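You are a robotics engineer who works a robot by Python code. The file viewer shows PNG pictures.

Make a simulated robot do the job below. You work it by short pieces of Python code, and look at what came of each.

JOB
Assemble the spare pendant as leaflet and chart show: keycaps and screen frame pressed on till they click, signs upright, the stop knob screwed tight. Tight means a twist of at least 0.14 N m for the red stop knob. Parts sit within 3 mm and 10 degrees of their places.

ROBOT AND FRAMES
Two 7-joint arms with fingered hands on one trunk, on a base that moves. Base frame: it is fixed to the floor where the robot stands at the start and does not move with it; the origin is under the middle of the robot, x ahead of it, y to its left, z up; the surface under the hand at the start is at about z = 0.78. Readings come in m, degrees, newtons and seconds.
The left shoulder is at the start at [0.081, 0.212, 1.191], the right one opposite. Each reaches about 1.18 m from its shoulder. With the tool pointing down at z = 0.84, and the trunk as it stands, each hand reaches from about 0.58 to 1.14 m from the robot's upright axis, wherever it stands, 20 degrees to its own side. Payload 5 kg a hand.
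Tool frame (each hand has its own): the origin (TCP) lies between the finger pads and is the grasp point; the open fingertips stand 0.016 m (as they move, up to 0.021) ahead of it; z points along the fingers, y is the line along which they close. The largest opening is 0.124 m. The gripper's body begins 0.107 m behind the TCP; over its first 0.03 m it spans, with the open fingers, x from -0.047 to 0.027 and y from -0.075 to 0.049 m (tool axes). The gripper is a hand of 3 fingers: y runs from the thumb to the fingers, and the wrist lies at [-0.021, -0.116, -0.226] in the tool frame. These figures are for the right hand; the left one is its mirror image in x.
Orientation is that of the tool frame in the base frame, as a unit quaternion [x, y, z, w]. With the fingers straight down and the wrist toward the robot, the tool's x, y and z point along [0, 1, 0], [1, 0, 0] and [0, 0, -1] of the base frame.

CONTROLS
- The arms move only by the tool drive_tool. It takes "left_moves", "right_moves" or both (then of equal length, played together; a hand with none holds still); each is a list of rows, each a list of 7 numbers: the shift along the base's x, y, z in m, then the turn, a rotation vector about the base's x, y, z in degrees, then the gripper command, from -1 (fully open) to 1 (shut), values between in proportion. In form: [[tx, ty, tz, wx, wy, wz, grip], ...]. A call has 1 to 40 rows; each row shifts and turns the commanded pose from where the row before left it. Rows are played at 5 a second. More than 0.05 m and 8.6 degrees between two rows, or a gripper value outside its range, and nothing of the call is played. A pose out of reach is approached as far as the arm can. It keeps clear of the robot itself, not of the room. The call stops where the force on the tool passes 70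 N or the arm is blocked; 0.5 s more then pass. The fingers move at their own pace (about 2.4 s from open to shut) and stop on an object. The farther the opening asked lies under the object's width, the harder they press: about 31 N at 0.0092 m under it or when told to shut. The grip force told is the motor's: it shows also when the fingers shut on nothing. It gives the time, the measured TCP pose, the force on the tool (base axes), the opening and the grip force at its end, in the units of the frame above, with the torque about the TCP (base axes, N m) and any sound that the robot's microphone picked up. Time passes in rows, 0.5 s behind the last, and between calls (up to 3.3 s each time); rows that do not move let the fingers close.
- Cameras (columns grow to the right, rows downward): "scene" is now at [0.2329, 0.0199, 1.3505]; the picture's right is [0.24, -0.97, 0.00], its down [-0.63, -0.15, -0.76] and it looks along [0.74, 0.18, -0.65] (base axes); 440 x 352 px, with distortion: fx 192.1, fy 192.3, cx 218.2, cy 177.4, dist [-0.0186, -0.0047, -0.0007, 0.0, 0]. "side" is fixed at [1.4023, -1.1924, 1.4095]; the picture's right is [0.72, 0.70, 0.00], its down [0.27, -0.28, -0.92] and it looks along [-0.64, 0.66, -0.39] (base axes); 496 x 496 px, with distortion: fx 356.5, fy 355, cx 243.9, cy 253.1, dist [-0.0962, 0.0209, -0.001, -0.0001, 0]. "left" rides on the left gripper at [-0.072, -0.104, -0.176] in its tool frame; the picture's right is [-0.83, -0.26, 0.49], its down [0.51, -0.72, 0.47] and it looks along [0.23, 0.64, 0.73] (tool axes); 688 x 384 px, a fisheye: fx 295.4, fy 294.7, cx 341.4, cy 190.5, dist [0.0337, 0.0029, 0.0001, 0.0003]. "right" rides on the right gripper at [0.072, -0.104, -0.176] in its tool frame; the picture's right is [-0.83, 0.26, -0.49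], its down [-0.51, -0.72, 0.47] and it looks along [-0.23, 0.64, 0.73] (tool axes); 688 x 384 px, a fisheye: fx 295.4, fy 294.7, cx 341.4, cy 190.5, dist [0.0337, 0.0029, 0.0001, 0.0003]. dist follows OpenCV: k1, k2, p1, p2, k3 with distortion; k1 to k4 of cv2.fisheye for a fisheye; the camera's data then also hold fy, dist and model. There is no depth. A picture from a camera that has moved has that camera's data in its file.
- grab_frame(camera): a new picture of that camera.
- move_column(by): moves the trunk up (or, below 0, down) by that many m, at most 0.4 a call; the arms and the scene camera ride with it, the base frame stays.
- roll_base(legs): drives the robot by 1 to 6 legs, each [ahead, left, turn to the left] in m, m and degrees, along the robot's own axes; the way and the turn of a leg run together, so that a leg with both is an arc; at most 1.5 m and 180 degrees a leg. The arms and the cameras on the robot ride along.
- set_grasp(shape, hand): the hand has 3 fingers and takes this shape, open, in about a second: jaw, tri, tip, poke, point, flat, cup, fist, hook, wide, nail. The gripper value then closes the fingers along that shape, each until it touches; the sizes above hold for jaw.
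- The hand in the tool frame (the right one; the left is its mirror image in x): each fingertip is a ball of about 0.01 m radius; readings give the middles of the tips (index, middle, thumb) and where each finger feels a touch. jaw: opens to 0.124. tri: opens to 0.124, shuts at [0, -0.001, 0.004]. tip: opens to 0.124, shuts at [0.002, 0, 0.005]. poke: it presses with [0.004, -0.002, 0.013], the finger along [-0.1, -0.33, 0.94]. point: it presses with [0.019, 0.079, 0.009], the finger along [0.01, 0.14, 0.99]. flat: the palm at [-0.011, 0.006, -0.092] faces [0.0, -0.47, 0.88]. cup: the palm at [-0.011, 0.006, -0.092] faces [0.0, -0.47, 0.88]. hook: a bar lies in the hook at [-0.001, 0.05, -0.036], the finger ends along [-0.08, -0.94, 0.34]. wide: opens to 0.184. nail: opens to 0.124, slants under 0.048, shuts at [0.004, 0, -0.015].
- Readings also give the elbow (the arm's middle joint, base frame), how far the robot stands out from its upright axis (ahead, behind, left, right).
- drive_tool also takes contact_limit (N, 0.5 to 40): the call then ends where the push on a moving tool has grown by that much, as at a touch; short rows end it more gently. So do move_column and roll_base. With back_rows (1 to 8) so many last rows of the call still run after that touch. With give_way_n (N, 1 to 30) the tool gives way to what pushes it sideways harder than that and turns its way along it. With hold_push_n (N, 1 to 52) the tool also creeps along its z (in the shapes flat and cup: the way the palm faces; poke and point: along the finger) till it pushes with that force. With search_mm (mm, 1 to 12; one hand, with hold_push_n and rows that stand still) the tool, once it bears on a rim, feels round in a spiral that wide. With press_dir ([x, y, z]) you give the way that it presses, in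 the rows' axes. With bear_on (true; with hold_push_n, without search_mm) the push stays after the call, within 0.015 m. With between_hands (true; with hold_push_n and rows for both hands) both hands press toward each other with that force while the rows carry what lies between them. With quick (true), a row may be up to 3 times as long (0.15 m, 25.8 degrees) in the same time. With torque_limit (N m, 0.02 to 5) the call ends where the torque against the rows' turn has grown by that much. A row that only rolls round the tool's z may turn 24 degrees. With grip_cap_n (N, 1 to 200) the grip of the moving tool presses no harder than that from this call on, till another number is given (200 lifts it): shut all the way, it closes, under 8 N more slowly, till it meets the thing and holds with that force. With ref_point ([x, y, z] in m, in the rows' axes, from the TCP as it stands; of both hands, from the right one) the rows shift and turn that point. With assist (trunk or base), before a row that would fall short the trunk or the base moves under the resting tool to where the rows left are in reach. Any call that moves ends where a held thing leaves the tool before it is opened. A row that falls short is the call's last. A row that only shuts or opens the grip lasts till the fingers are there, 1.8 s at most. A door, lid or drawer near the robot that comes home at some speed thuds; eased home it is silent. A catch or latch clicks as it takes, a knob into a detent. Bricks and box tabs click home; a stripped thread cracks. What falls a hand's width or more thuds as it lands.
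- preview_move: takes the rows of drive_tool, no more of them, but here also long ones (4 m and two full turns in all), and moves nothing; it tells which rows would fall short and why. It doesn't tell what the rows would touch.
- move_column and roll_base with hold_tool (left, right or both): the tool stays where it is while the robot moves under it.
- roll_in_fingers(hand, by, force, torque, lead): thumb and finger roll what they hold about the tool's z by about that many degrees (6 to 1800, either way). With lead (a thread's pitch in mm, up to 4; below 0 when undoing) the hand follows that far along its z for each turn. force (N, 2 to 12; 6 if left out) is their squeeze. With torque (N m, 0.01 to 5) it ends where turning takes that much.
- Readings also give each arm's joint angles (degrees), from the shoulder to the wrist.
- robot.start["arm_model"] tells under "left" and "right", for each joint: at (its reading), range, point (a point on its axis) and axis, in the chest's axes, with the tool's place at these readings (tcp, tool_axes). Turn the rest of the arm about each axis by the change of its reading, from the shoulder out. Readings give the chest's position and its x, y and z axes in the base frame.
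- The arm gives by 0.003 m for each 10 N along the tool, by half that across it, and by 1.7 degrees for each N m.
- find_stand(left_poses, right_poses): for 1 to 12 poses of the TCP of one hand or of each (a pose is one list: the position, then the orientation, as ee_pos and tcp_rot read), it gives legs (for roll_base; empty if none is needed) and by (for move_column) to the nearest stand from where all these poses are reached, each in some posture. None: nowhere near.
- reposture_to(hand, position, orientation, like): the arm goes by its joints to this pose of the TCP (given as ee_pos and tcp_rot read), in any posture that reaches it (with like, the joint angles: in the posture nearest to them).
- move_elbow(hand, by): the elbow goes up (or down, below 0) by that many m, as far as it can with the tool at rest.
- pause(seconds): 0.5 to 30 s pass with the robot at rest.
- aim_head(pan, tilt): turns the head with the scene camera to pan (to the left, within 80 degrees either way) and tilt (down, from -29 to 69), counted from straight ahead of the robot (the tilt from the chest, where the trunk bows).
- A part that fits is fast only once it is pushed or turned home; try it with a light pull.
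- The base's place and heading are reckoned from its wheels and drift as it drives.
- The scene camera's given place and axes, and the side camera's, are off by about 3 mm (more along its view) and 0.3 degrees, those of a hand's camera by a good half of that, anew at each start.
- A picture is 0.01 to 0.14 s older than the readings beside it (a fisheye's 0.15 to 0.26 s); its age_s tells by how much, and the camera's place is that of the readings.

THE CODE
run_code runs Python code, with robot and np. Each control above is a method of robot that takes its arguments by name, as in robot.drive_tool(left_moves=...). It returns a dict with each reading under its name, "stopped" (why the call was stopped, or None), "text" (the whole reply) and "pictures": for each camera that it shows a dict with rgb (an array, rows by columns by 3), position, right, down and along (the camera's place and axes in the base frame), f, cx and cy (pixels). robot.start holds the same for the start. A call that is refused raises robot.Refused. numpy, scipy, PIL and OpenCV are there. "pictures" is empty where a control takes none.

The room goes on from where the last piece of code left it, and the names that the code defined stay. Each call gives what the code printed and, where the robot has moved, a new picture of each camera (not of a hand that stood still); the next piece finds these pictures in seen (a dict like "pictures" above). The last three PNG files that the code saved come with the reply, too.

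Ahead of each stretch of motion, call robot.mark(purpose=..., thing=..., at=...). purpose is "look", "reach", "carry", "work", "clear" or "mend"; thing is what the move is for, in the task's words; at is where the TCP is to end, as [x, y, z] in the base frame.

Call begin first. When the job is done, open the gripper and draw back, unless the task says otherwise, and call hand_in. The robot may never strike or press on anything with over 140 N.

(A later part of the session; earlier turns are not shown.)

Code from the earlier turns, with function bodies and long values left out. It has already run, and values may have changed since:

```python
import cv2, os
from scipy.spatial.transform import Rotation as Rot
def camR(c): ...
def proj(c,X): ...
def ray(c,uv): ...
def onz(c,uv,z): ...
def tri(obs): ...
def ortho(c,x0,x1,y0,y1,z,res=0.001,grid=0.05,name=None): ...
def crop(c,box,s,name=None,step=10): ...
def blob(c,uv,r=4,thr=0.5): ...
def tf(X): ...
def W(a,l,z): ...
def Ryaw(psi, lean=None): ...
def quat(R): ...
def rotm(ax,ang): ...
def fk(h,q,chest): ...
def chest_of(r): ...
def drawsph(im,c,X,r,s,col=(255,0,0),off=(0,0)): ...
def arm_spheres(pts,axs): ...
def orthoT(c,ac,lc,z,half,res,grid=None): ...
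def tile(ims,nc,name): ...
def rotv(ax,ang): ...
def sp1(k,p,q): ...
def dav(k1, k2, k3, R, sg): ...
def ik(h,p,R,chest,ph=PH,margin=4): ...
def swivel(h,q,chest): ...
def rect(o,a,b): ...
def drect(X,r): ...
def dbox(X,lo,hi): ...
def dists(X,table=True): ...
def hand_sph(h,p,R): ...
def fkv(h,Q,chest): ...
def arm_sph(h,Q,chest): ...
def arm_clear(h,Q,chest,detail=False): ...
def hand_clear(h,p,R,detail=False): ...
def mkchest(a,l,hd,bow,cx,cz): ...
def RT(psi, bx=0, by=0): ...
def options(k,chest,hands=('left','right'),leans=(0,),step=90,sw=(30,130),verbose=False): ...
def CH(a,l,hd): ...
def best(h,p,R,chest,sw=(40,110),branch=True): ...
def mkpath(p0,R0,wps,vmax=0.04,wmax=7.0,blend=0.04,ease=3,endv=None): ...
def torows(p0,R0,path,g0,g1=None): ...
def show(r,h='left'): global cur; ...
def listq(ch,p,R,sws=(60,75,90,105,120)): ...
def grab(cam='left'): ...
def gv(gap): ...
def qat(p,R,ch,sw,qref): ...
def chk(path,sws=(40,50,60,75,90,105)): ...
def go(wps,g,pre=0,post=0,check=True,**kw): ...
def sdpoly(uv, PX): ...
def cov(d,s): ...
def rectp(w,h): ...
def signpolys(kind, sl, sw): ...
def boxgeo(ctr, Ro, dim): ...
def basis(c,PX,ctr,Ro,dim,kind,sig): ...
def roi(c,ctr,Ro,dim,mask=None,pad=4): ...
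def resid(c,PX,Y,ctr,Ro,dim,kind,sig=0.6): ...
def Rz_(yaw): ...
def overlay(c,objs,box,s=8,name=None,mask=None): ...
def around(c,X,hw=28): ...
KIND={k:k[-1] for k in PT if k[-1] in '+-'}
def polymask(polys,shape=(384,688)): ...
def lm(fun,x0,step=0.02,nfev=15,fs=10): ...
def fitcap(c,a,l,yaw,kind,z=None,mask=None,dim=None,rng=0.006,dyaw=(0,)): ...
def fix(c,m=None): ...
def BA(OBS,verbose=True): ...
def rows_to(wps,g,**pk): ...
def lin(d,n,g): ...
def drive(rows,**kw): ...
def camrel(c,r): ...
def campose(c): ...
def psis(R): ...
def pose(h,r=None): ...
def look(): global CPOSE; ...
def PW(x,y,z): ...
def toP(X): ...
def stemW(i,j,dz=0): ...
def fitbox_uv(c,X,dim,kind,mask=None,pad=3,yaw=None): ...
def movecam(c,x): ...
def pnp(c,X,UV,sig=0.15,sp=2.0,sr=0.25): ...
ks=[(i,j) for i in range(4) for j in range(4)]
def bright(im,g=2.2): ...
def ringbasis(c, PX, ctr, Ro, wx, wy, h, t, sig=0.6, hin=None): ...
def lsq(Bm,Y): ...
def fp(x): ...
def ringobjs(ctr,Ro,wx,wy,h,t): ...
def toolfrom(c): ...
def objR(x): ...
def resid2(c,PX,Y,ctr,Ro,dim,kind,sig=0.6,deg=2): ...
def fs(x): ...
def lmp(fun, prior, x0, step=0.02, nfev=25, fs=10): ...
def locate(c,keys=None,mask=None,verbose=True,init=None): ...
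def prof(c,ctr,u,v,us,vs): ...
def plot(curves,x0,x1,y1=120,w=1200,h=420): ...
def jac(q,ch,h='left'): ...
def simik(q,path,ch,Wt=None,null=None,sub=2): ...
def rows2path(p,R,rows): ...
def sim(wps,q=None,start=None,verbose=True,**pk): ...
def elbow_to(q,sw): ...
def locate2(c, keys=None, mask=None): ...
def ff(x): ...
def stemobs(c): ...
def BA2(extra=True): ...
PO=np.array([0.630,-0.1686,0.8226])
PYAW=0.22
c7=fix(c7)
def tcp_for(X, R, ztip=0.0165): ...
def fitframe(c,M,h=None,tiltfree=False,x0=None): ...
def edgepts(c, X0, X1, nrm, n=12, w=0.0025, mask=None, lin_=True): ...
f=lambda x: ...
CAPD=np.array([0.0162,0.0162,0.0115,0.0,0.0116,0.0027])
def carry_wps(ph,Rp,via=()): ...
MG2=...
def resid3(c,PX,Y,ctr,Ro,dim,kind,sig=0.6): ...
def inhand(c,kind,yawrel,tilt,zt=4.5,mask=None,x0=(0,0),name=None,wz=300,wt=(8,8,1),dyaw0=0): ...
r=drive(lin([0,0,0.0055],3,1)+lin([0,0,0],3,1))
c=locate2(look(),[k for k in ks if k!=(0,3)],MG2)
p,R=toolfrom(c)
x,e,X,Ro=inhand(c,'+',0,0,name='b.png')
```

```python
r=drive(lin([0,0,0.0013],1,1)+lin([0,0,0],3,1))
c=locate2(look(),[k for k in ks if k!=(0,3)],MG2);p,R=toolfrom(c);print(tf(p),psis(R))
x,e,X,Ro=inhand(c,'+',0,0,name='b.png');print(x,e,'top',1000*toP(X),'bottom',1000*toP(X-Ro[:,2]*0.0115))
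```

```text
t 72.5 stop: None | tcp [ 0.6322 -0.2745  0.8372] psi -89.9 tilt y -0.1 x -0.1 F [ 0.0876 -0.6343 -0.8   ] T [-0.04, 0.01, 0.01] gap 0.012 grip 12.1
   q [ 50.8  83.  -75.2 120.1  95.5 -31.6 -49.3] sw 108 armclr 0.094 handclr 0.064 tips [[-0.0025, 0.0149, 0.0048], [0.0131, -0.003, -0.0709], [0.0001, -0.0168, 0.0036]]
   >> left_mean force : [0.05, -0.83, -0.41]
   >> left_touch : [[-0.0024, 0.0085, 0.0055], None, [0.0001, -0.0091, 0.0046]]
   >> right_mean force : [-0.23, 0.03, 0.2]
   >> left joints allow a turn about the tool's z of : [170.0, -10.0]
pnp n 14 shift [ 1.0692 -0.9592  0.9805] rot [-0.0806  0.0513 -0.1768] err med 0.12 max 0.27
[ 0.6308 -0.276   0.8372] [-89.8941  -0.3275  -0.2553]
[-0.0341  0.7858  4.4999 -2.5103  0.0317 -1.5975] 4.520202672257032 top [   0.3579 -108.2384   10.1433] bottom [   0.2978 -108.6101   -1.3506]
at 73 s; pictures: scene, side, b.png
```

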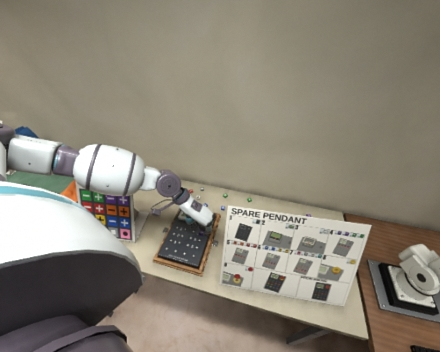

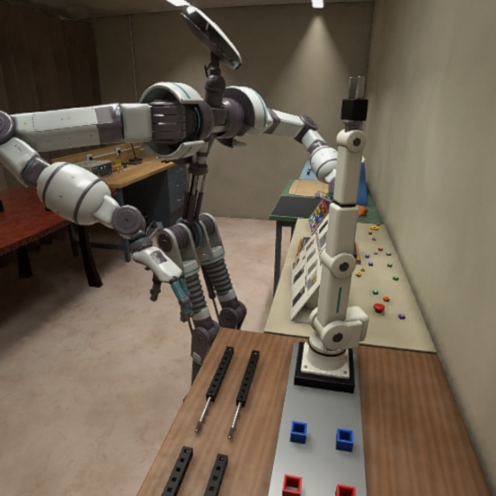

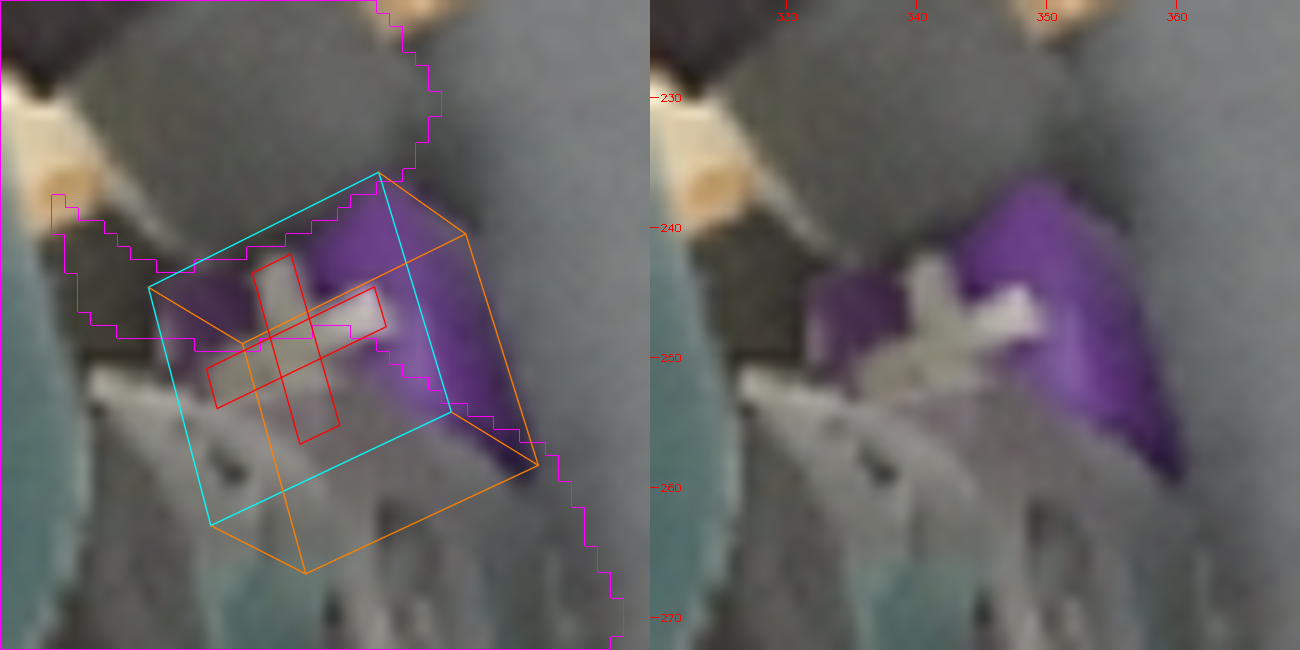

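```python
robot.mark(purpose='mend',thing='purple plus keycap',at=(stemW(0,3)+[0,0,0.015]).tolist())
rows=[list(W(-0.0003,-0.0003,-0.0014))+[0,0,0,1],[0,0,0,0,0,0,gv(0.020)],[0,0,0.0015,0,0,0,gv(0.020)],[0,0,0.0015,0,0,0,gv(0.020)],[0,0,0,0,0,0,gv(0.020)]]
r=drive(rows)
cR=locate2(look(),[k for k in ks if k!=(0,3)],MG2);p,R=toolfrom(cR);print(tf(p),psis(R))
for zt in(6.5,8.5):
    v=fitcap(cR,*tf(stemW(0,3))[:2],0,'+',z=PO[2]+zt/1000,mask=MG2,rng=0.002);print(zt,1000*toP(W(v[0],v[1],PO[2]+zt/1000)),v[2:])
cb=dict(cR);cb['rgb']=bright(cR['rgb'],1.8);crop(cb,(315,215,385,285),13,'a.png')
r=drive([[0,0,0,0,0,0,1]]*2,grip_cap_n=18)
robot.mark(purpose='work',thing='purple plus keycap',at=(stemW(0,3)+[0,0,0.014]).tolist())
r=drive(lin([0,0,0],7,1),hold_push_n=22)
c=locate2(look(),[k for k in ks if k!=(0,3)],MG2);p,R=toolfrom(c);print(tf(p),psis(R))
x,e,X,Ro=inhand(c,'+',0,0,zt=7.5,name='b.png');print(x,e,'top',1000*toP(X),'bottom',1000*toP(X-Ro[:,2]*0.0115))
```

```text
t 74.8 stop: None | tcp [ 0.6308 -0.2755  0.8386] psi -89.9 tilt y -0.1 x -0.1 F [-0.2428  0.9597  0.1   ] T [-0.01, 0.02, -0.03] gap 0.0187 grip 0.0
   q [ 50.8  83.1 -75.1 120.3  95.3 -31.7 -49. ] sw 108 armclr 0.095 handclr 0.062 tips [[-0.0016, 0.0183, 0.0062], [0.013, -0.0046, -0.0583], [0.0009, -0.0208, 0.0038]]
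   >> left joints allow a turn about the tool's z of : [170.0, -10.0]
pnp n 14 shift [ 1.0395 -0.7533 -1.1562] rot [ 0.0126  0.1892 -0.0846] err med 0.08 max 0.30
[ 0.63   -0.2765  0.8387] [-89.925   -0.2925  -0.1939]
6.5 [   0.4092 -109.5546    6.5   ] (np.float64(0.9881217657016521), np.float64(7.960373842931382))
8.5 [  -0.3704 -108.3102    8.5   ] (np.float64(1.0902311430726976), np.float64(7.907430949700699))
t 76.3 stop: None | tcp [ 0.6305 -0.2749  0.8393] psi -89.9 tilt y -0.1 x -0.1 F [0.5484 0.1388 1.7   ] T [0.03, 0.03, 0.02] gap 0.0113 grip 17.4
   q [ 50.8  83.1 -75.  120.4  95.2 -31.8 -48.8] sw 108 armclr 0.096 handclr 0.062 tips [[-0.0025, 0.0123, 0.0059], [0.0118, -0.0041, -0.0674], [-0.0005, -0.0152, 0.0034]]
   >> left_mean force : [0.14, 0.19, 1.18]
   >> left_touch : [[-0.0022, 0.0069, 0.0059], None, [0.0002, -0.0098, 0.0079]]
   >> right_mean force : [-0.04, -0.08, 0.14]
   >> left joints allow a turn about the tool's z of : [170.0, -10.0]
t 77.9 stop: None | tcp [ 0.6297 -0.2746  0.8364] psi -89.7 tilt y -0.1 x 0.1 F [-0.1785  2.4348 20.5   ] T [0.2, 0.11, 0.01] gap 0.0126 grip 18.0
   q [ 50.6  82.8 -75.  120.   94.8 -31.8 -48.6] sw 108 armclr 0.095 handclr 0.063 tips [[-0.0025, 0.0123, 0.0059], [0.0119, -0.0032, -0.0706], [-0.0005, -0.0152, 0.0034]]
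   >> left_mean force : [-1.35, 2.14, 17.79]
   >> left_touch : [[-0.0015, 0.0065, 0.0052], None, [-0.0008, -0.0105, 0.0077]]
   >> right_mean force : [0.15, -0.11, -0.03]
   >> left joints allow a turn about the tool's z of : [170.0, -10.0]
pnp n 14 shift [-0.8248  0.392  -0.0346] rot [-0.0302  0.1666 -0.1419] err med 0.13 max 0.21
[ 0.6306 -0.2765  0.8368] [-89.7665  -0.1654  -0.0045]
[ 0.8357  0.0725  7.4994 -1.2987 -1.1706 -0.1808] 4.721765026529981 top [   0.9803 -107.9764    6.665 ] bottom [   0.7122 -108.0136   -4.8318]
at 78 s; pictures: scene, side, a.png, b.png
```

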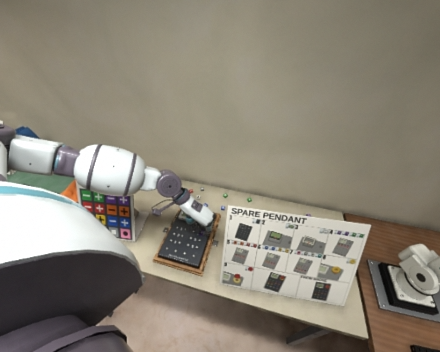

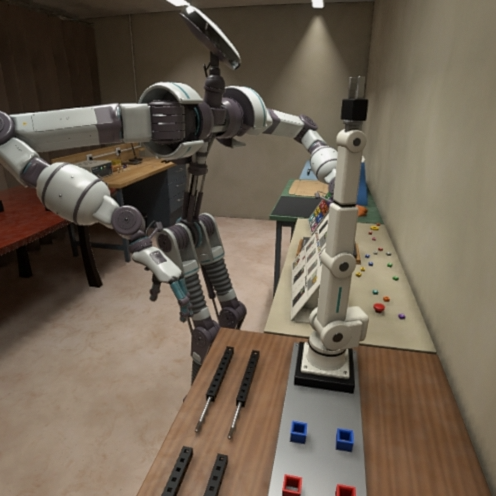

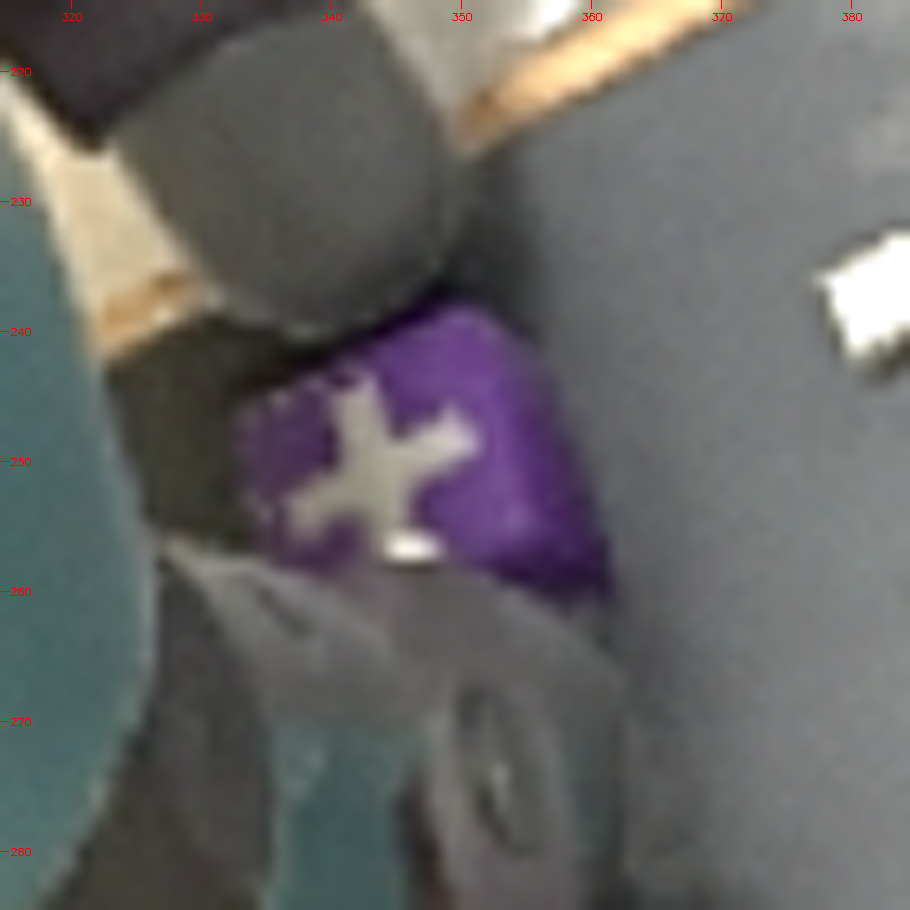

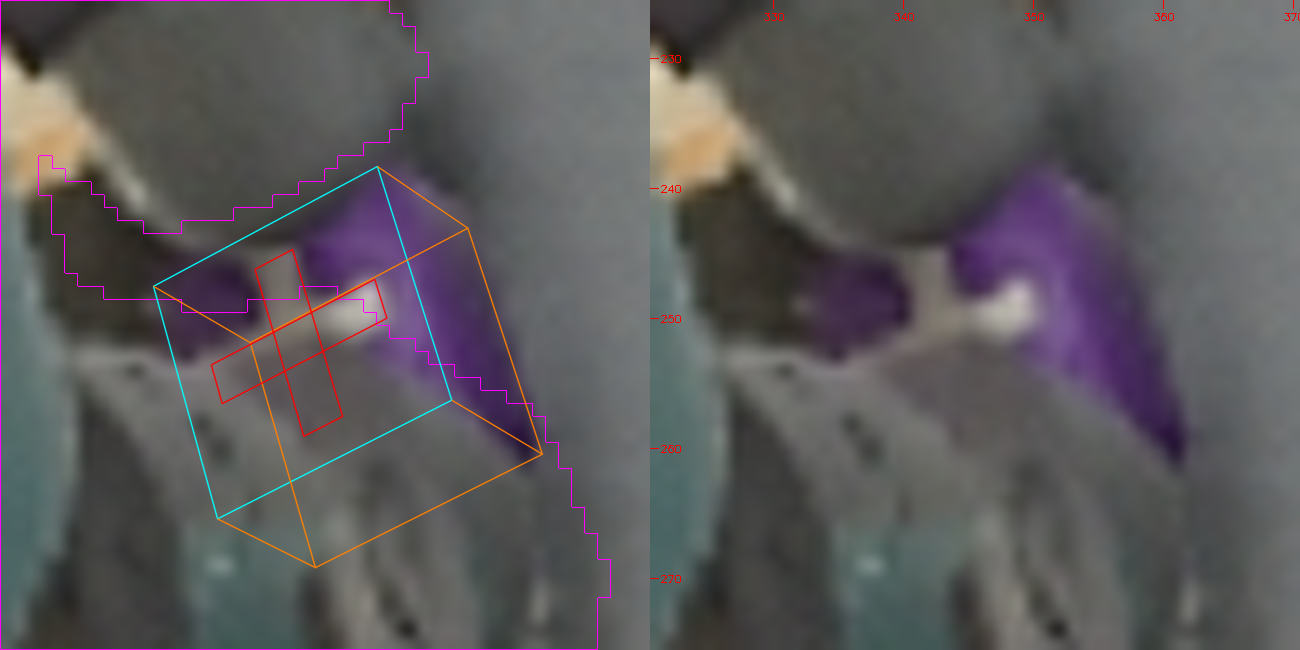

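```python
robot.mark(purpose='mend',thing='purple plus keycap',at=(stemW(0,3)+[0,0,0.028]).tolist())
r=drive(lin([0,0,0.009],5,1)+lin([0,0,0],2,1),grip_cap_n=12)
c=locate2(look(),[k for k in ks if k!=(0,3)],MG2);p,R=toolfrom(c);print(tf(p),psis(R))
x,e,X,Ro=inhand(c,'+',0,0,zt=7.0,name='b.png');print(x,e,'top',1000*toP(X),'bottom',1000*toP(X-Ro[:,2]*0.0115))
```

```text
t 79.8 stop: None | tcp [ 0.631  -0.2749  0.8401] psi -89.8 tilt y -0.3 x -0.0 F [0.3766 0.2412 3.3   ] T [0.05, 0.01, 0.0] gap 0.0102 grip 5.1
   q [ 50.5  83.1 -74.6 120.3  95.2 -31.9 -48.8] sw 107 armclr 0.096 handclr 0.062 tips [[-0.0031, 0.014, 0.0057], [0.0112, -0.0045, -0.0671], [-0.0005, -0.0152, 0.0034]]
   >> left_mean force : [0.46, 0.25, 2.5]
   >> left_touch : [[-0.0023, 0.0068, 0.0071], None, [-0.0001, -0.0098, 0.0088]]
   >> right_mean force : [0.14, 0.2, -0.43]
   >> left joints allow a turn about the tool's z of : [170.0, -10.0]
pnp n 14 shift [-0.1844 -1.0662 -1.3702] rot [ 0.0219  0.1074 -0.0177] err med 0.10 max 0.19
[ 0.6305 -0.2764  0.8396] [-89.8521  -0.241   -0.1018]
[-0.4395 -2.1528  7.0002  2.7369  1.5668  1.4941] 4.708539097900205 top [  -0.3835 -105.6709   10.0076] bottom [  -0.1171 -105.3918   -1.4859]
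at 80 s; pictures: scene, side, b.png
```

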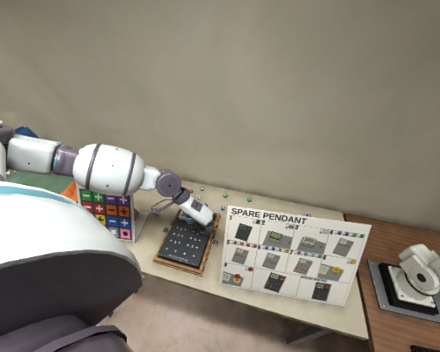

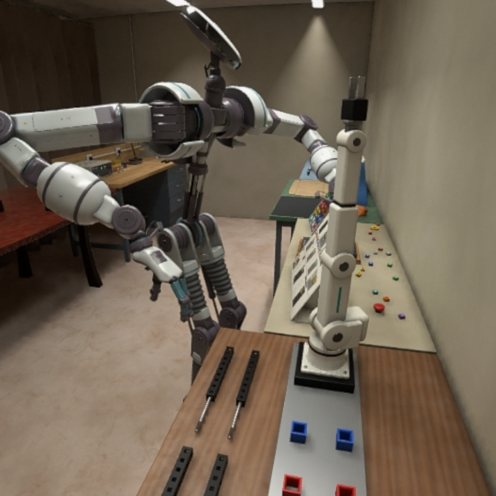

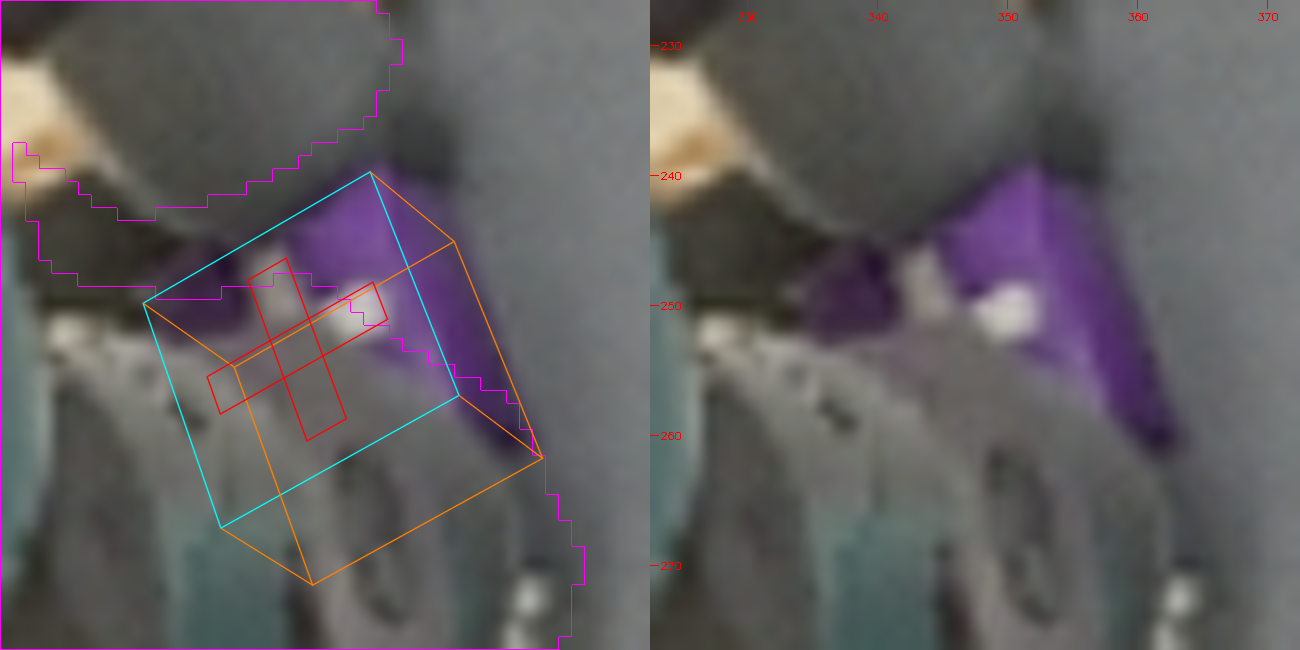

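```python
g=gv(0.021)
r=drive([[0,0,0,0,0,0,g],list(W(0.0005,0,-0.0015))+[0,0,0,g],[0,0,-0.0013,0,0,0,g],[0,0,0,0,0,0,g],[0,0,0,0,0,0,g]])
cR2=locate2(look(),[k for k in ks if k!=(0,3)],MG2);p,R=toolfrom(cR2);print(tf(p),psis(R))
MO=polymask([[(0,100),(270,105),(330,190),(343,214),(351,228),(349,235),(339,241),(330,238),(322,234),(326,254),(337,257),(346,256),(354,259),(362,264),(367,274),(364,286),(352,294),(325,297),(305,308),(0,384)]])
for cc in(cR,cR2):
  for zt in(6.5,8.5):
    v=fitcap(cc,*tf(stemW(0,3))[:2],0,'+',z=PO[2]+zt/1000,mask=MO,rng=0.002);print(zt,1000*toP(W(v[0],v[1],PO[2]+zt/1000)),v[2:])
cb=dict(cR2);cb['rgb']=bright(cR2['rgb'],1.8);overlay(cb,[(W(v[0],v[1],PO[2]+zt/1000),Rz_(v[2]),CAPD,'+')],(315,215,385,285),13,'a.png',MO)
# height of the face from its lettering in two views
def ncc(c1,c2_,x,y,z,h=0.008):
    a=[cv2.remap(cc['rgb'].astype(np.float32).mean(2),*np.moveaxis(proj(cc,np.array([[PW(x+i,y+j,z) for j in np.arange(-h,h,0.0003)] for i in np.arange(-h,h,0.0003)])).astype(np.float32),-1,0).copy(),cv2.INTER_CUBIC) for cc in(c1,c2_)]
    a=[cv2.GaussianBlur(t,(0,0),2)-cv2.GaussianBlur(t,(0,0),8) for t in a];return (a[0]*a[1]).sum()/np.sqrt((a[0]**2).sum()*(a[1]**2).sum())
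c7n=locate2(fix(c7));
for (x,y) in((-0.06,-0.018),(-0.06,-0.09),(-0.03,-0.09),(0,-0.018)):
    zs=np.arange(-7,-2,0.25);s_=[ncc(c7n,cR2,x,y,z/1000) for z in zs];print(x,y,zs[np.argmax(s_)],max(s_))
```

```text
t 81.7 stop: None | tcp [ 0.6315 -0.2741  0.8356] psi -89.8 tilt y -0.3 x -0.0 F [-0.3072 -0.5154  0.1   ] T [0.01, 0.0, -0.01] gap 0.0215 grip 0.0
   q [ 50.2  82.8 -74.7 120.   95.3 -31.6 -49.2] sw 108 armclr 0.093 handclr 0.065 tips [[-0.0021, 0.0195, 0.0052], [0.0118, -0.0047, -0.0572], [0.0001, -0.0218, 0.0033]]
   >> left_mean force : [-0.34, 0.0, -0.51]
   >> right_mean force : [0.55, 0.23, 0.29]
   >> left joints allow a turn about the tool's z of : [170.0, -10.0]
pnp n 13 shift [ 0.334  -0.4743 -0.5515] rot [-0.0062  0.096   0.0374] err med 0.10 max 0.20
[ 0.6304 -0.2766  0.8354] [-89.9019  -0.2179  -0.2061]
6.5 [   0.6461 -109.7171    6.5   ] (np.float64(-1.5497890036574447), np.float64(8.604343118769902))
8.5 [  -0.1167 -108.5218    8.5   ] (np.float64(-1.5359053903183286), np.float64(8.544908178746958))
6.5 [   0.9153 -109.6426    6.5   ] (np.float64(-3.398645246784123), np.float64(7.655064238146423))
8.5 [   0.1481 -108.4556    8.5   ] (np.float64(-3.4058609827410278), np.float64(7.569220979120367))
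pnp n 16 shift [-0.8991  0.7508  0.5732] rot [-0.0419 -0.1019  0.0644] err med 0.09 max 0.37
-0.06 -0.018 -4.25 0.77085716
-0.06 -0.09 -4.0 0.54864746
-0.03 -0.09 -4.25 0.6095204
0 -0.018 -4.5 0.83667064
at 82 s; pictures: scene, left, side, a.png
```

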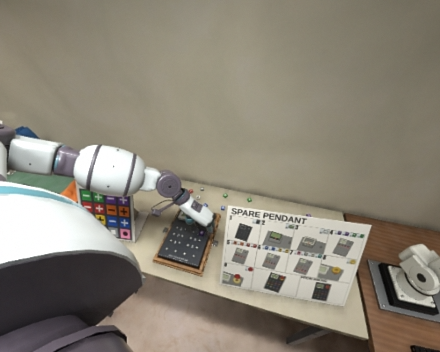

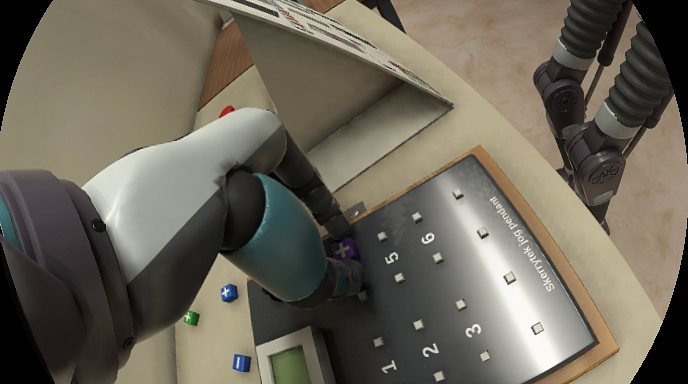

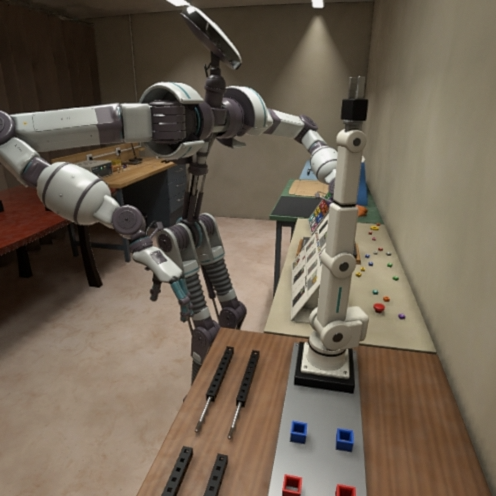

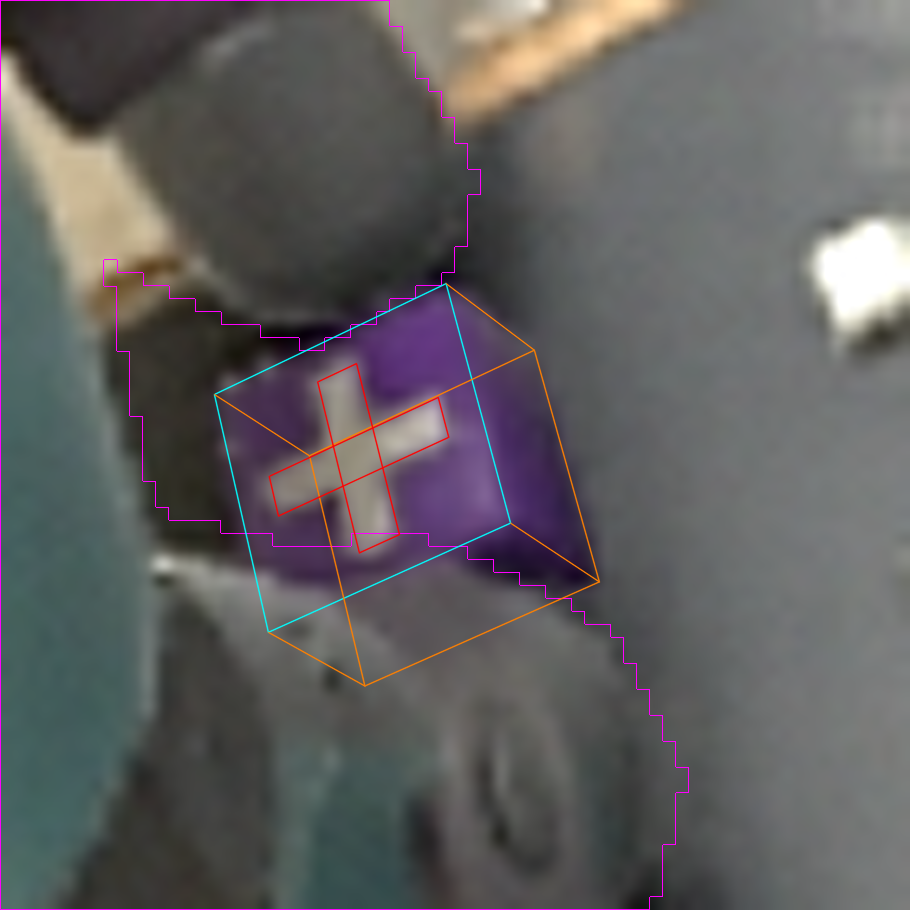

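```python
r=drive([[0,0,0.0013,0,0,0,g],[0,0,0,0,0,0,1],[0,0,0,0,0,0,1]]+lin([0,0,0.012],4,1)+lin([0,0,0],3,1),grip_cap_n=12)
c=locate2(look(),[k for k in ks if k!=(0,3)],MG2);p,R=toolfrom(c);print(tf(p),psis(R))
x,e,X,Ro=inhand(c,'+',0,0,zt=5.2,name='b.png');print(x,e,'top',1000*toP(X),'bottom',1000*toP(X-Ro[:,2]*0.0115))
```

```text
t 84.4 stop: None | tcp [ 0.6322 -0.2736  0.8489] psi -89.8 tilt y -0.3 x -0.0 F [ 0.2213  0.5666 -0.7   ] T [0.0, 0.02, 0.02] gap 0.0104 grip 12.1
   q [ 50.7  83.7 -74.  120.8  95.9 -32.5 -48.9] sw 107 armclr 0.102 handclr 0.062 tips [[-0.0027, 0.014, 0.0044], [0.012, -0.0026, -0.0701], [0.0001, -0.017, 0.0034]]
   >> left_mean force : [-0.15, 0.23, 0.01]
   >> left_touch : [[-0.0021, 0.0072, 0.0063], None, [-0.0013, -0.009, 0.0058]]
   >> right_mean force : [0.06, 0.19, -0.3]
   >> left joints allow a turn about the tool's z of : [170.0, -10.0]
pnp n 14 shift [-0.4706  0.0362  1.2592] rot [-0.0223  0.0635 -0.0204] err med 0.11 max 0.19
[ 0.6318 -0.2757  0.8481] [-89.8874  -0.2264  -0.1624]
[-0.8115 -0.7551  5.1998 -2.8654 -0.172  -0.3433] 4.906132571496961 top [   0.5129 -106.3202   20.272 ] bottom [   0.4327 -106.4216    8.7728]
at 84 s; pictures: scene, left, side, b.png
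```

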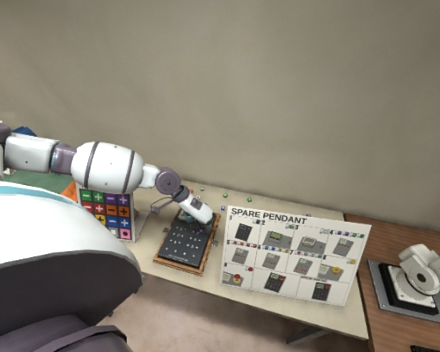

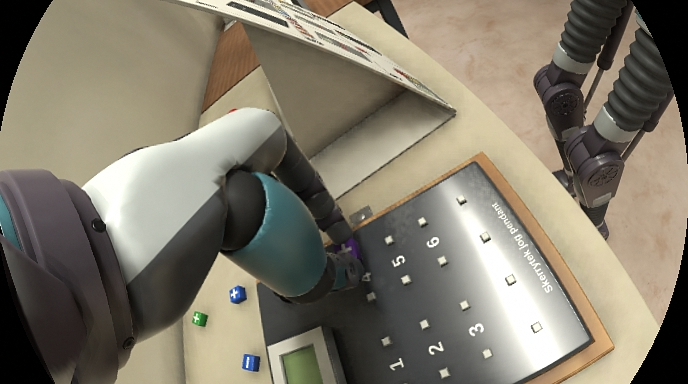

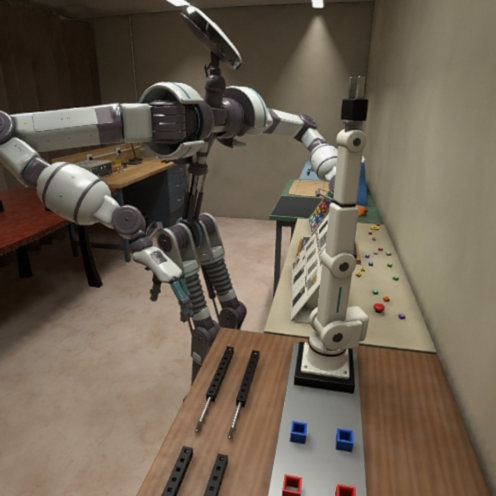

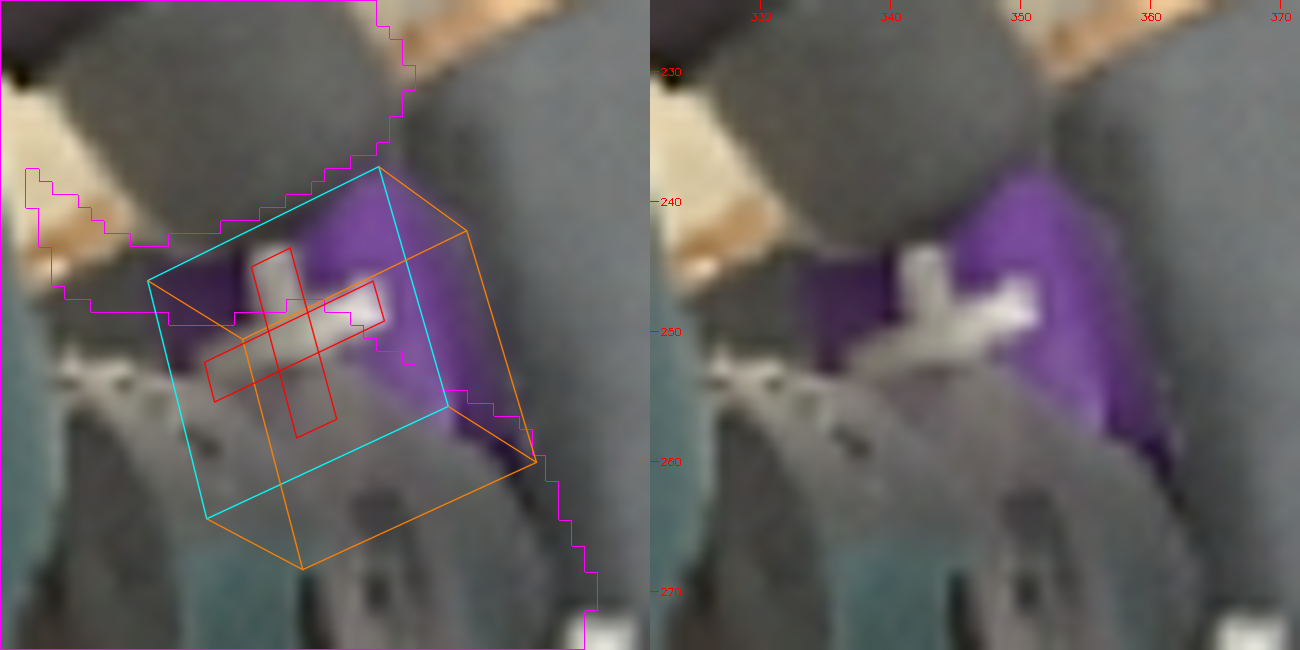

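```python
def obs(k,ij,zt,name='b.png',skip=(),tilt=0,yawrel=0,mask=None):
    global cO
    cO=locate2(look(),[q for q in ks if q!=ij and q not in skip],MG2);p,R=toolfrom(cO)
    x,e,X,Ro=inhand(cO,KIND[k],yawrel,tilt,zt=zt,name=name,mask=mask)
    tgt=stemW(*ij);Rp_=Rz_(PYAW);top=1000*Rp_.T@(X-tgt);bot=1000*Rp_.T@(X-Ro[:,2]*0.0115-tgt)
    ang=Rot.from_matrix(Rp_.T@Ro).as_rotvec(degrees=True)
    print('tcp',tf(p),psis(R),'inhand',np.round(x,2),'e %.1f'%e,'\n   top',np.round(top,2),'bottom',np.round(bot,2),'ang',np.round(ang,1))
    return top,bot,ang
robot.mark(purpose='work',thing='purple plus keycap',at=(stemW(0,3)+[0,0,0.013]).tolist())
rows=lin(W(-0.0002,-0.0009,-0.0065),3,1)
for r_ in rows: r_[5]=2.7/3
r=drive(rows+lin([0,0,0],2,1))
top,bot,ang=obs('purple+',(0,3),5.2)
```

```text
t 85.5 stop: None | tcp [ 0.6287 -0.2748  0.8419] psi -87.2 tilt y -0.4 x -0.1 F [ 0.0182 -0.3601 -0.2   ] T [0.0, -0.03, -0.02] gap 0.0104 grip 12.0
   q [ 50.   83.7 -74.5 121.1  93.  -30.5 -44.6] sw 108 armclr 0.100 handclr 0.062 tips [[-0.0027, 0.014, 0.0044], [0.012, -0.0026, -0.0701], [0.0001, -0.017, 0.0034]]
   >> left_mean force : [0.34, 0.02, -0.64]
   >> left_touch : [[-0.0023, 0.0072, 0.0058], None, [0.0004, -0.0095, 0.0056]]
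   >> right_mean force : [-0.28, 0.18, -0.11]
   >> left joints allow a turn about the tool's z of : [180.0, -10.0]
pnp n 13 shift [ 0.8456 -2.1216  0.3576] rot [-0.0462  0.1157 -0.1198] err med 0.09 max 0.24
tcp [ 0.6298 -0.2764  0.8411] [-87.2626  -0.5217  -0.073 ] inhand [-0.71 -0.78  5.2  -2.96  0.29  0.7 ] e 6.1 
   top [-1.41  0.93 13.35] bottom [-1.46  1.06  1.85] ang [ 0.6  0.3 -0.4]
at 86 s; pictures: scene, left, side, b.png
```

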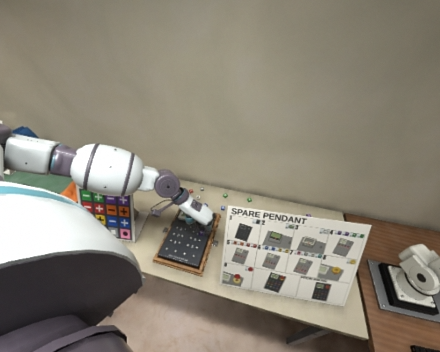

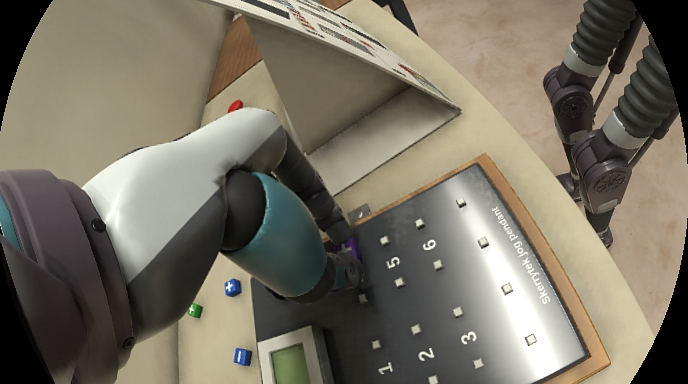

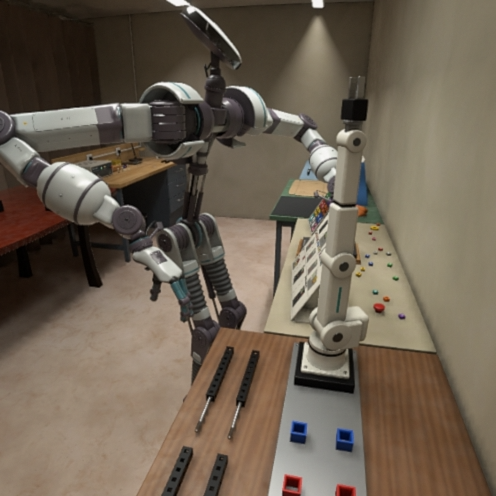

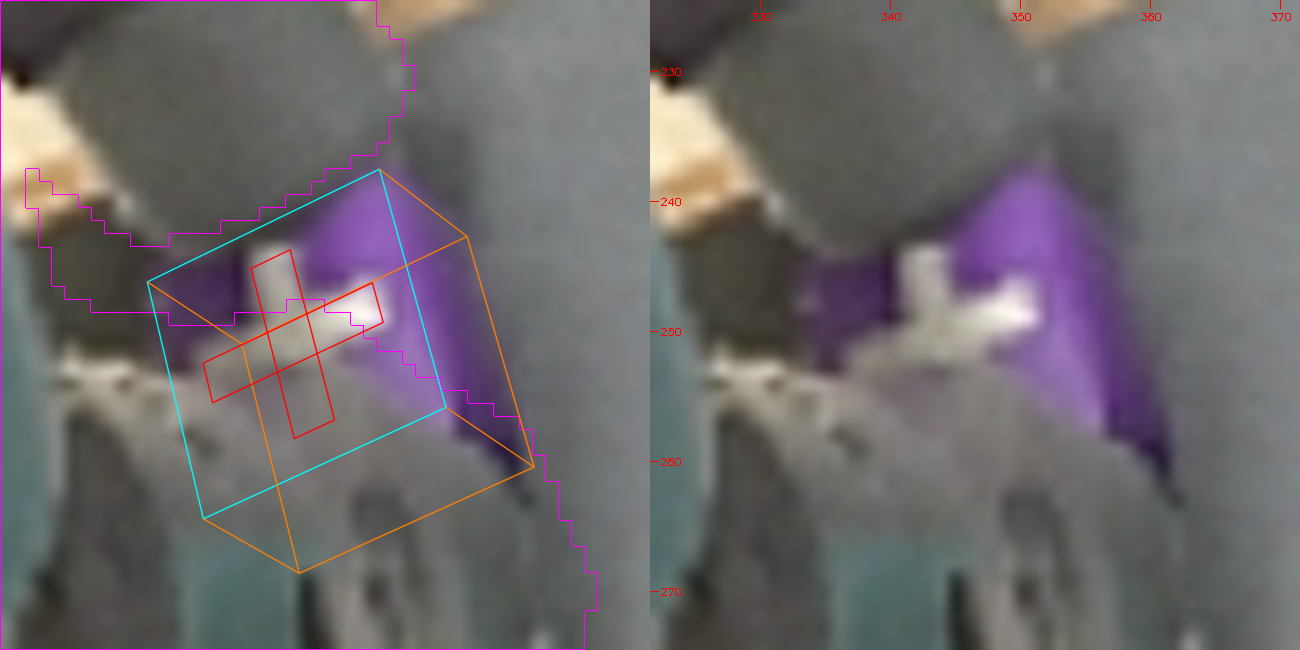

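```python
r=drive(lin(W(0.0016,-0.0013,0),1,1)+lin([0,0,0],1,1)+lin([0,0,-0.012],12,1),contact_limit=12)
top,bot,ang=obs('purple+',(0,3),5.2)
```

```text
t 88.5 stop: stopped in row 12 (left hand): the force on the tool changed by as much as was asked; the commanded pose now lies on the row's line, as far along as the tool got | tcp [ 0.6327 -0.2778  0.8393] psi -87.1 tilt y -0.1 x -0.1 F [0.4278 0.3271 2.9   ] T [0.01, 0.03, 0.02] gap 0.0107 grip 11.6
   q [ 49.9  83.1 -74.2 120.7  92.5 -30.6 -44.4] sw 107 armclr 0.097 handclr 0.062 tips [[-0.0027, 0.014, 0.0044], [0.012, -0.0026, -0.0701], [-0.0017, -0.0168, 0.0036]]
   >> left_touch : [[-0.0019, 0.0084, 0.005], None, [-0.0007, -0.0087, 0.0043]]
   >> left joints allow a turn about the tool's z of : [180.0, -10.0]
   >> stopped in row 12 (left hand) : the force on the tool changed by as much as was asked; the commanded pose now lies on the row's line, as far along as the tool got
pnp n 13 shift [ 0.9566 -1.5989 -0.3287] rot [-0.049   0.2381  0.0348] err med 0.09 max 0.24
tcp [ 0.633  -0.279   0.8388] [-87.2749  -0.3693  -0.1623] inhand [-0.48  0.64  5.2  -1.86 -0.73 -0.02] e 5.0 
   top [ 2.08 -3.08 11.01] bottom [ 1.86 -3.12 -0.49] ang [-0.2  1.1  0.6]
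at 88 s; pictures: scene, left, side, b.png
```

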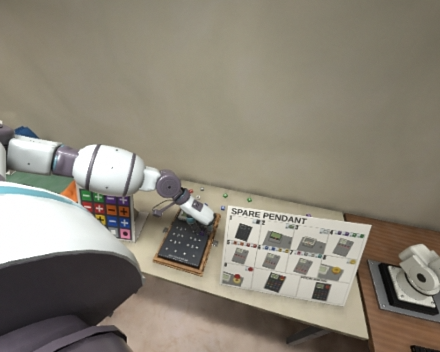

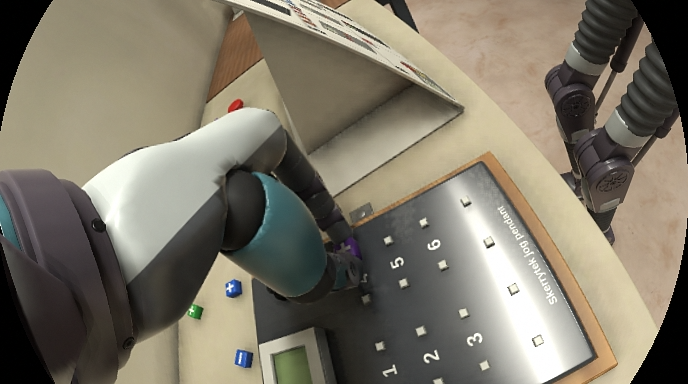

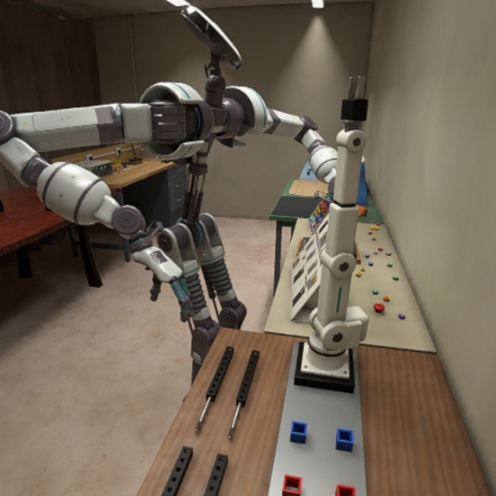

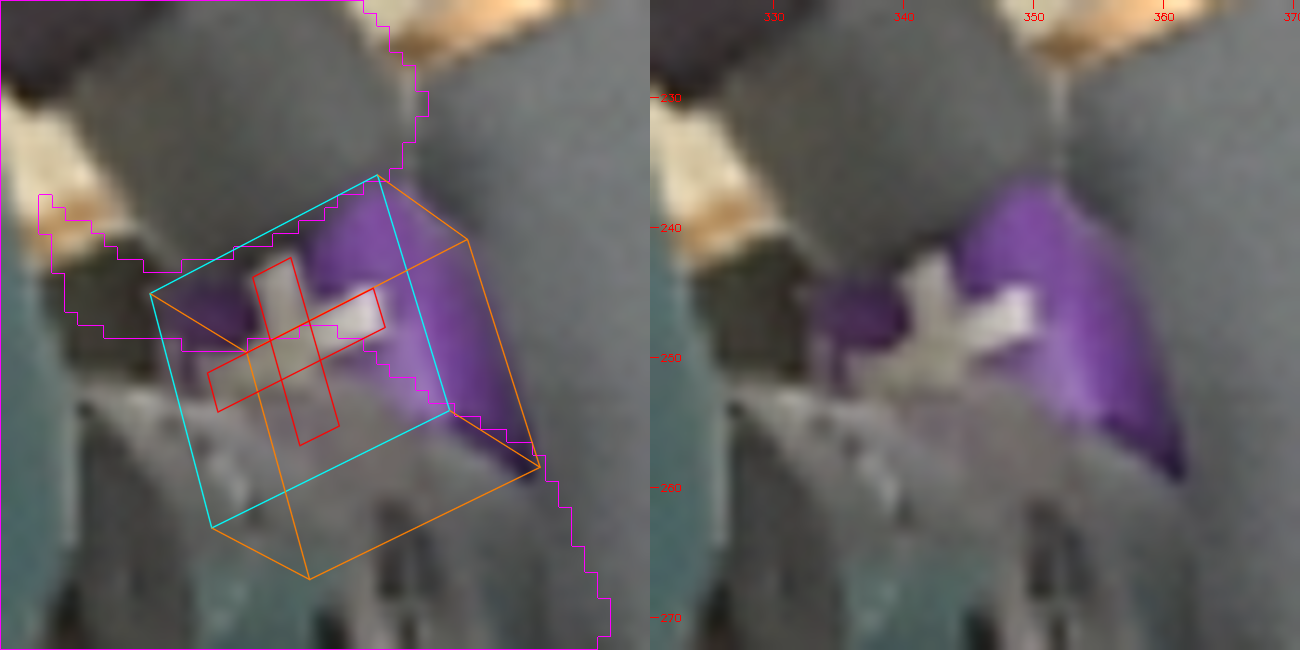

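```python
robot.mark(purpose='mend',thing='purple plus keycap',at=(stemW(0,3)+[0,0,0.018]).tolist())
r=drive(lin([0,0,0.0025],1,1)+lin(W(-0.0012,0.002,0),2,1))
top,bot,ang=obs('purple+',(0,3),4.2)
for i in range(4):
    cur=robot.pause(seconds=0.5);print(cur['time_s'],tf(np.array(cur['left_ee_pos'])),cur['chest position'])
    top,bot,ang=obs('purple+',(0,3),4.2)
```

```text
t 89.5 stop: None | tcp [ 0.6299 -0.2748  0.8397] psi -87.1 tilt y -0.3 x -0.2 F [ 0.2577 -0.1536  0.1   ] T [-0.01, -0.04, 0.0] gap 0.0106 grip 12.0
   q [ 49.7  83.5 -74.2 120.9  92.9 -30.4 -44.8] sw 108 armclr 0.098 handclr 0.063 tips [[-0.0027, 0.014, 0.0044], [0.012, -0.0026, -0.0701], [-0.0017, -0.0168, 0.0036]]
   >> left_touch : [[-0.0023, 0.0075, 0.0054], None, [-0.0007, -0.0084, 0.0034]]
   >> left joints allow a turn about the tool's z of : [170.0, -10.0]
pnp n 13 shift [ 0.3264 -1.3363 -0.2311] rot [-0.024  -0.0364 -0.073 ] err med 0.09 max 0.52
tcp [ 0.6309 -0.2765  0.8404] [-87.2765  -0.2996  -0.1192] inhand [-1.19 -0.45  4.2  -0.05  0.02  1.16] e 4.8 
   top [-0.76  0.45 13.62] bottom [-0.83  0.66  2.12] ang [1.  0.3 2.4]
90.0 [ 0.63   -0.2749  0.8399] [0.3451, -0.3113, 1.358]
pnp n 13 shift [ 0.3679 -1.1662 -0.3918] rot [-0.0539 -0.0076 -0.0766] err med 0.10 max 0.49
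tcp [ 0.6309 -0.2766  0.8405] [-87.2723  -0.3443  -0.131 ] inhand [-1.2  -0.44  4.2  -0.21  0.1   1.51] e 4.9 
   top [-0.74  0.38 13.72] bottom [-0.8   0.65  2.23] ang [1.4 0.3 2.3]
90.5 [ 0.6301 -0.2749  0.8399] [0.3451, -0.3113, 1.358]
pnp n 13 shift [ 0.3905 -1.2686 -0.4411] rot [-0.0397  0.0086 -0.0637] err med 0.10 max 0.52
tcp [ 0.6309 -0.2765  0.8404] [-87.2606  -0.3639  -0.1141] inhand [-1.13 -0.42  4.2  -0.92  0.12  1.67] e 4.9 
   top [-0.64  0.42 13.62] bottom [-0.71  0.73  2.12] ang [1.5 0.3 1.6]
91.0 [ 0.63   -0.2749  0.8398] [0.3451, -0.3113, 1.358]
pnp n 13 shift [ 0.3824 -1.3423 -0.2131] rot [-0.0078  0.0163 -0.0623] err med 0.10 max 0.39
tcp [ 0.6309 -0.2765  0.8405] [-87.2599  -0.3742  -0.0785] inhand [-1.17 -0.39  4.2  -0.66  0.26  1.61] e 4.6 
   top [-0.73  0.42 13.67] bottom [-0.76  0.73  2.17] ang [1.5 0.2 1.9]
91.5 [ 0.63   -0.2749  0.8398] [0.3451, -0.3113, 1.358]
pnp n 13 shift [ 0.337  -1.3703 -0.2334] rot [-0.0007  0.     -0.069 ] err med 0.10 max 0.54
tcp [ 0.6309 -0.2765  0.8404] [-87.2653  -0.362   -0.0723] inhand [-1.16 -0.39  4.2  -0.55  0.55  1.48] e 5.0 
   top [-0.73  0.41 13.65] bottom [-0.71  0.69  2.15] ang [ 1.4 -0.1  2. ]
at 92 s; pictures: scene, side, b.png
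```

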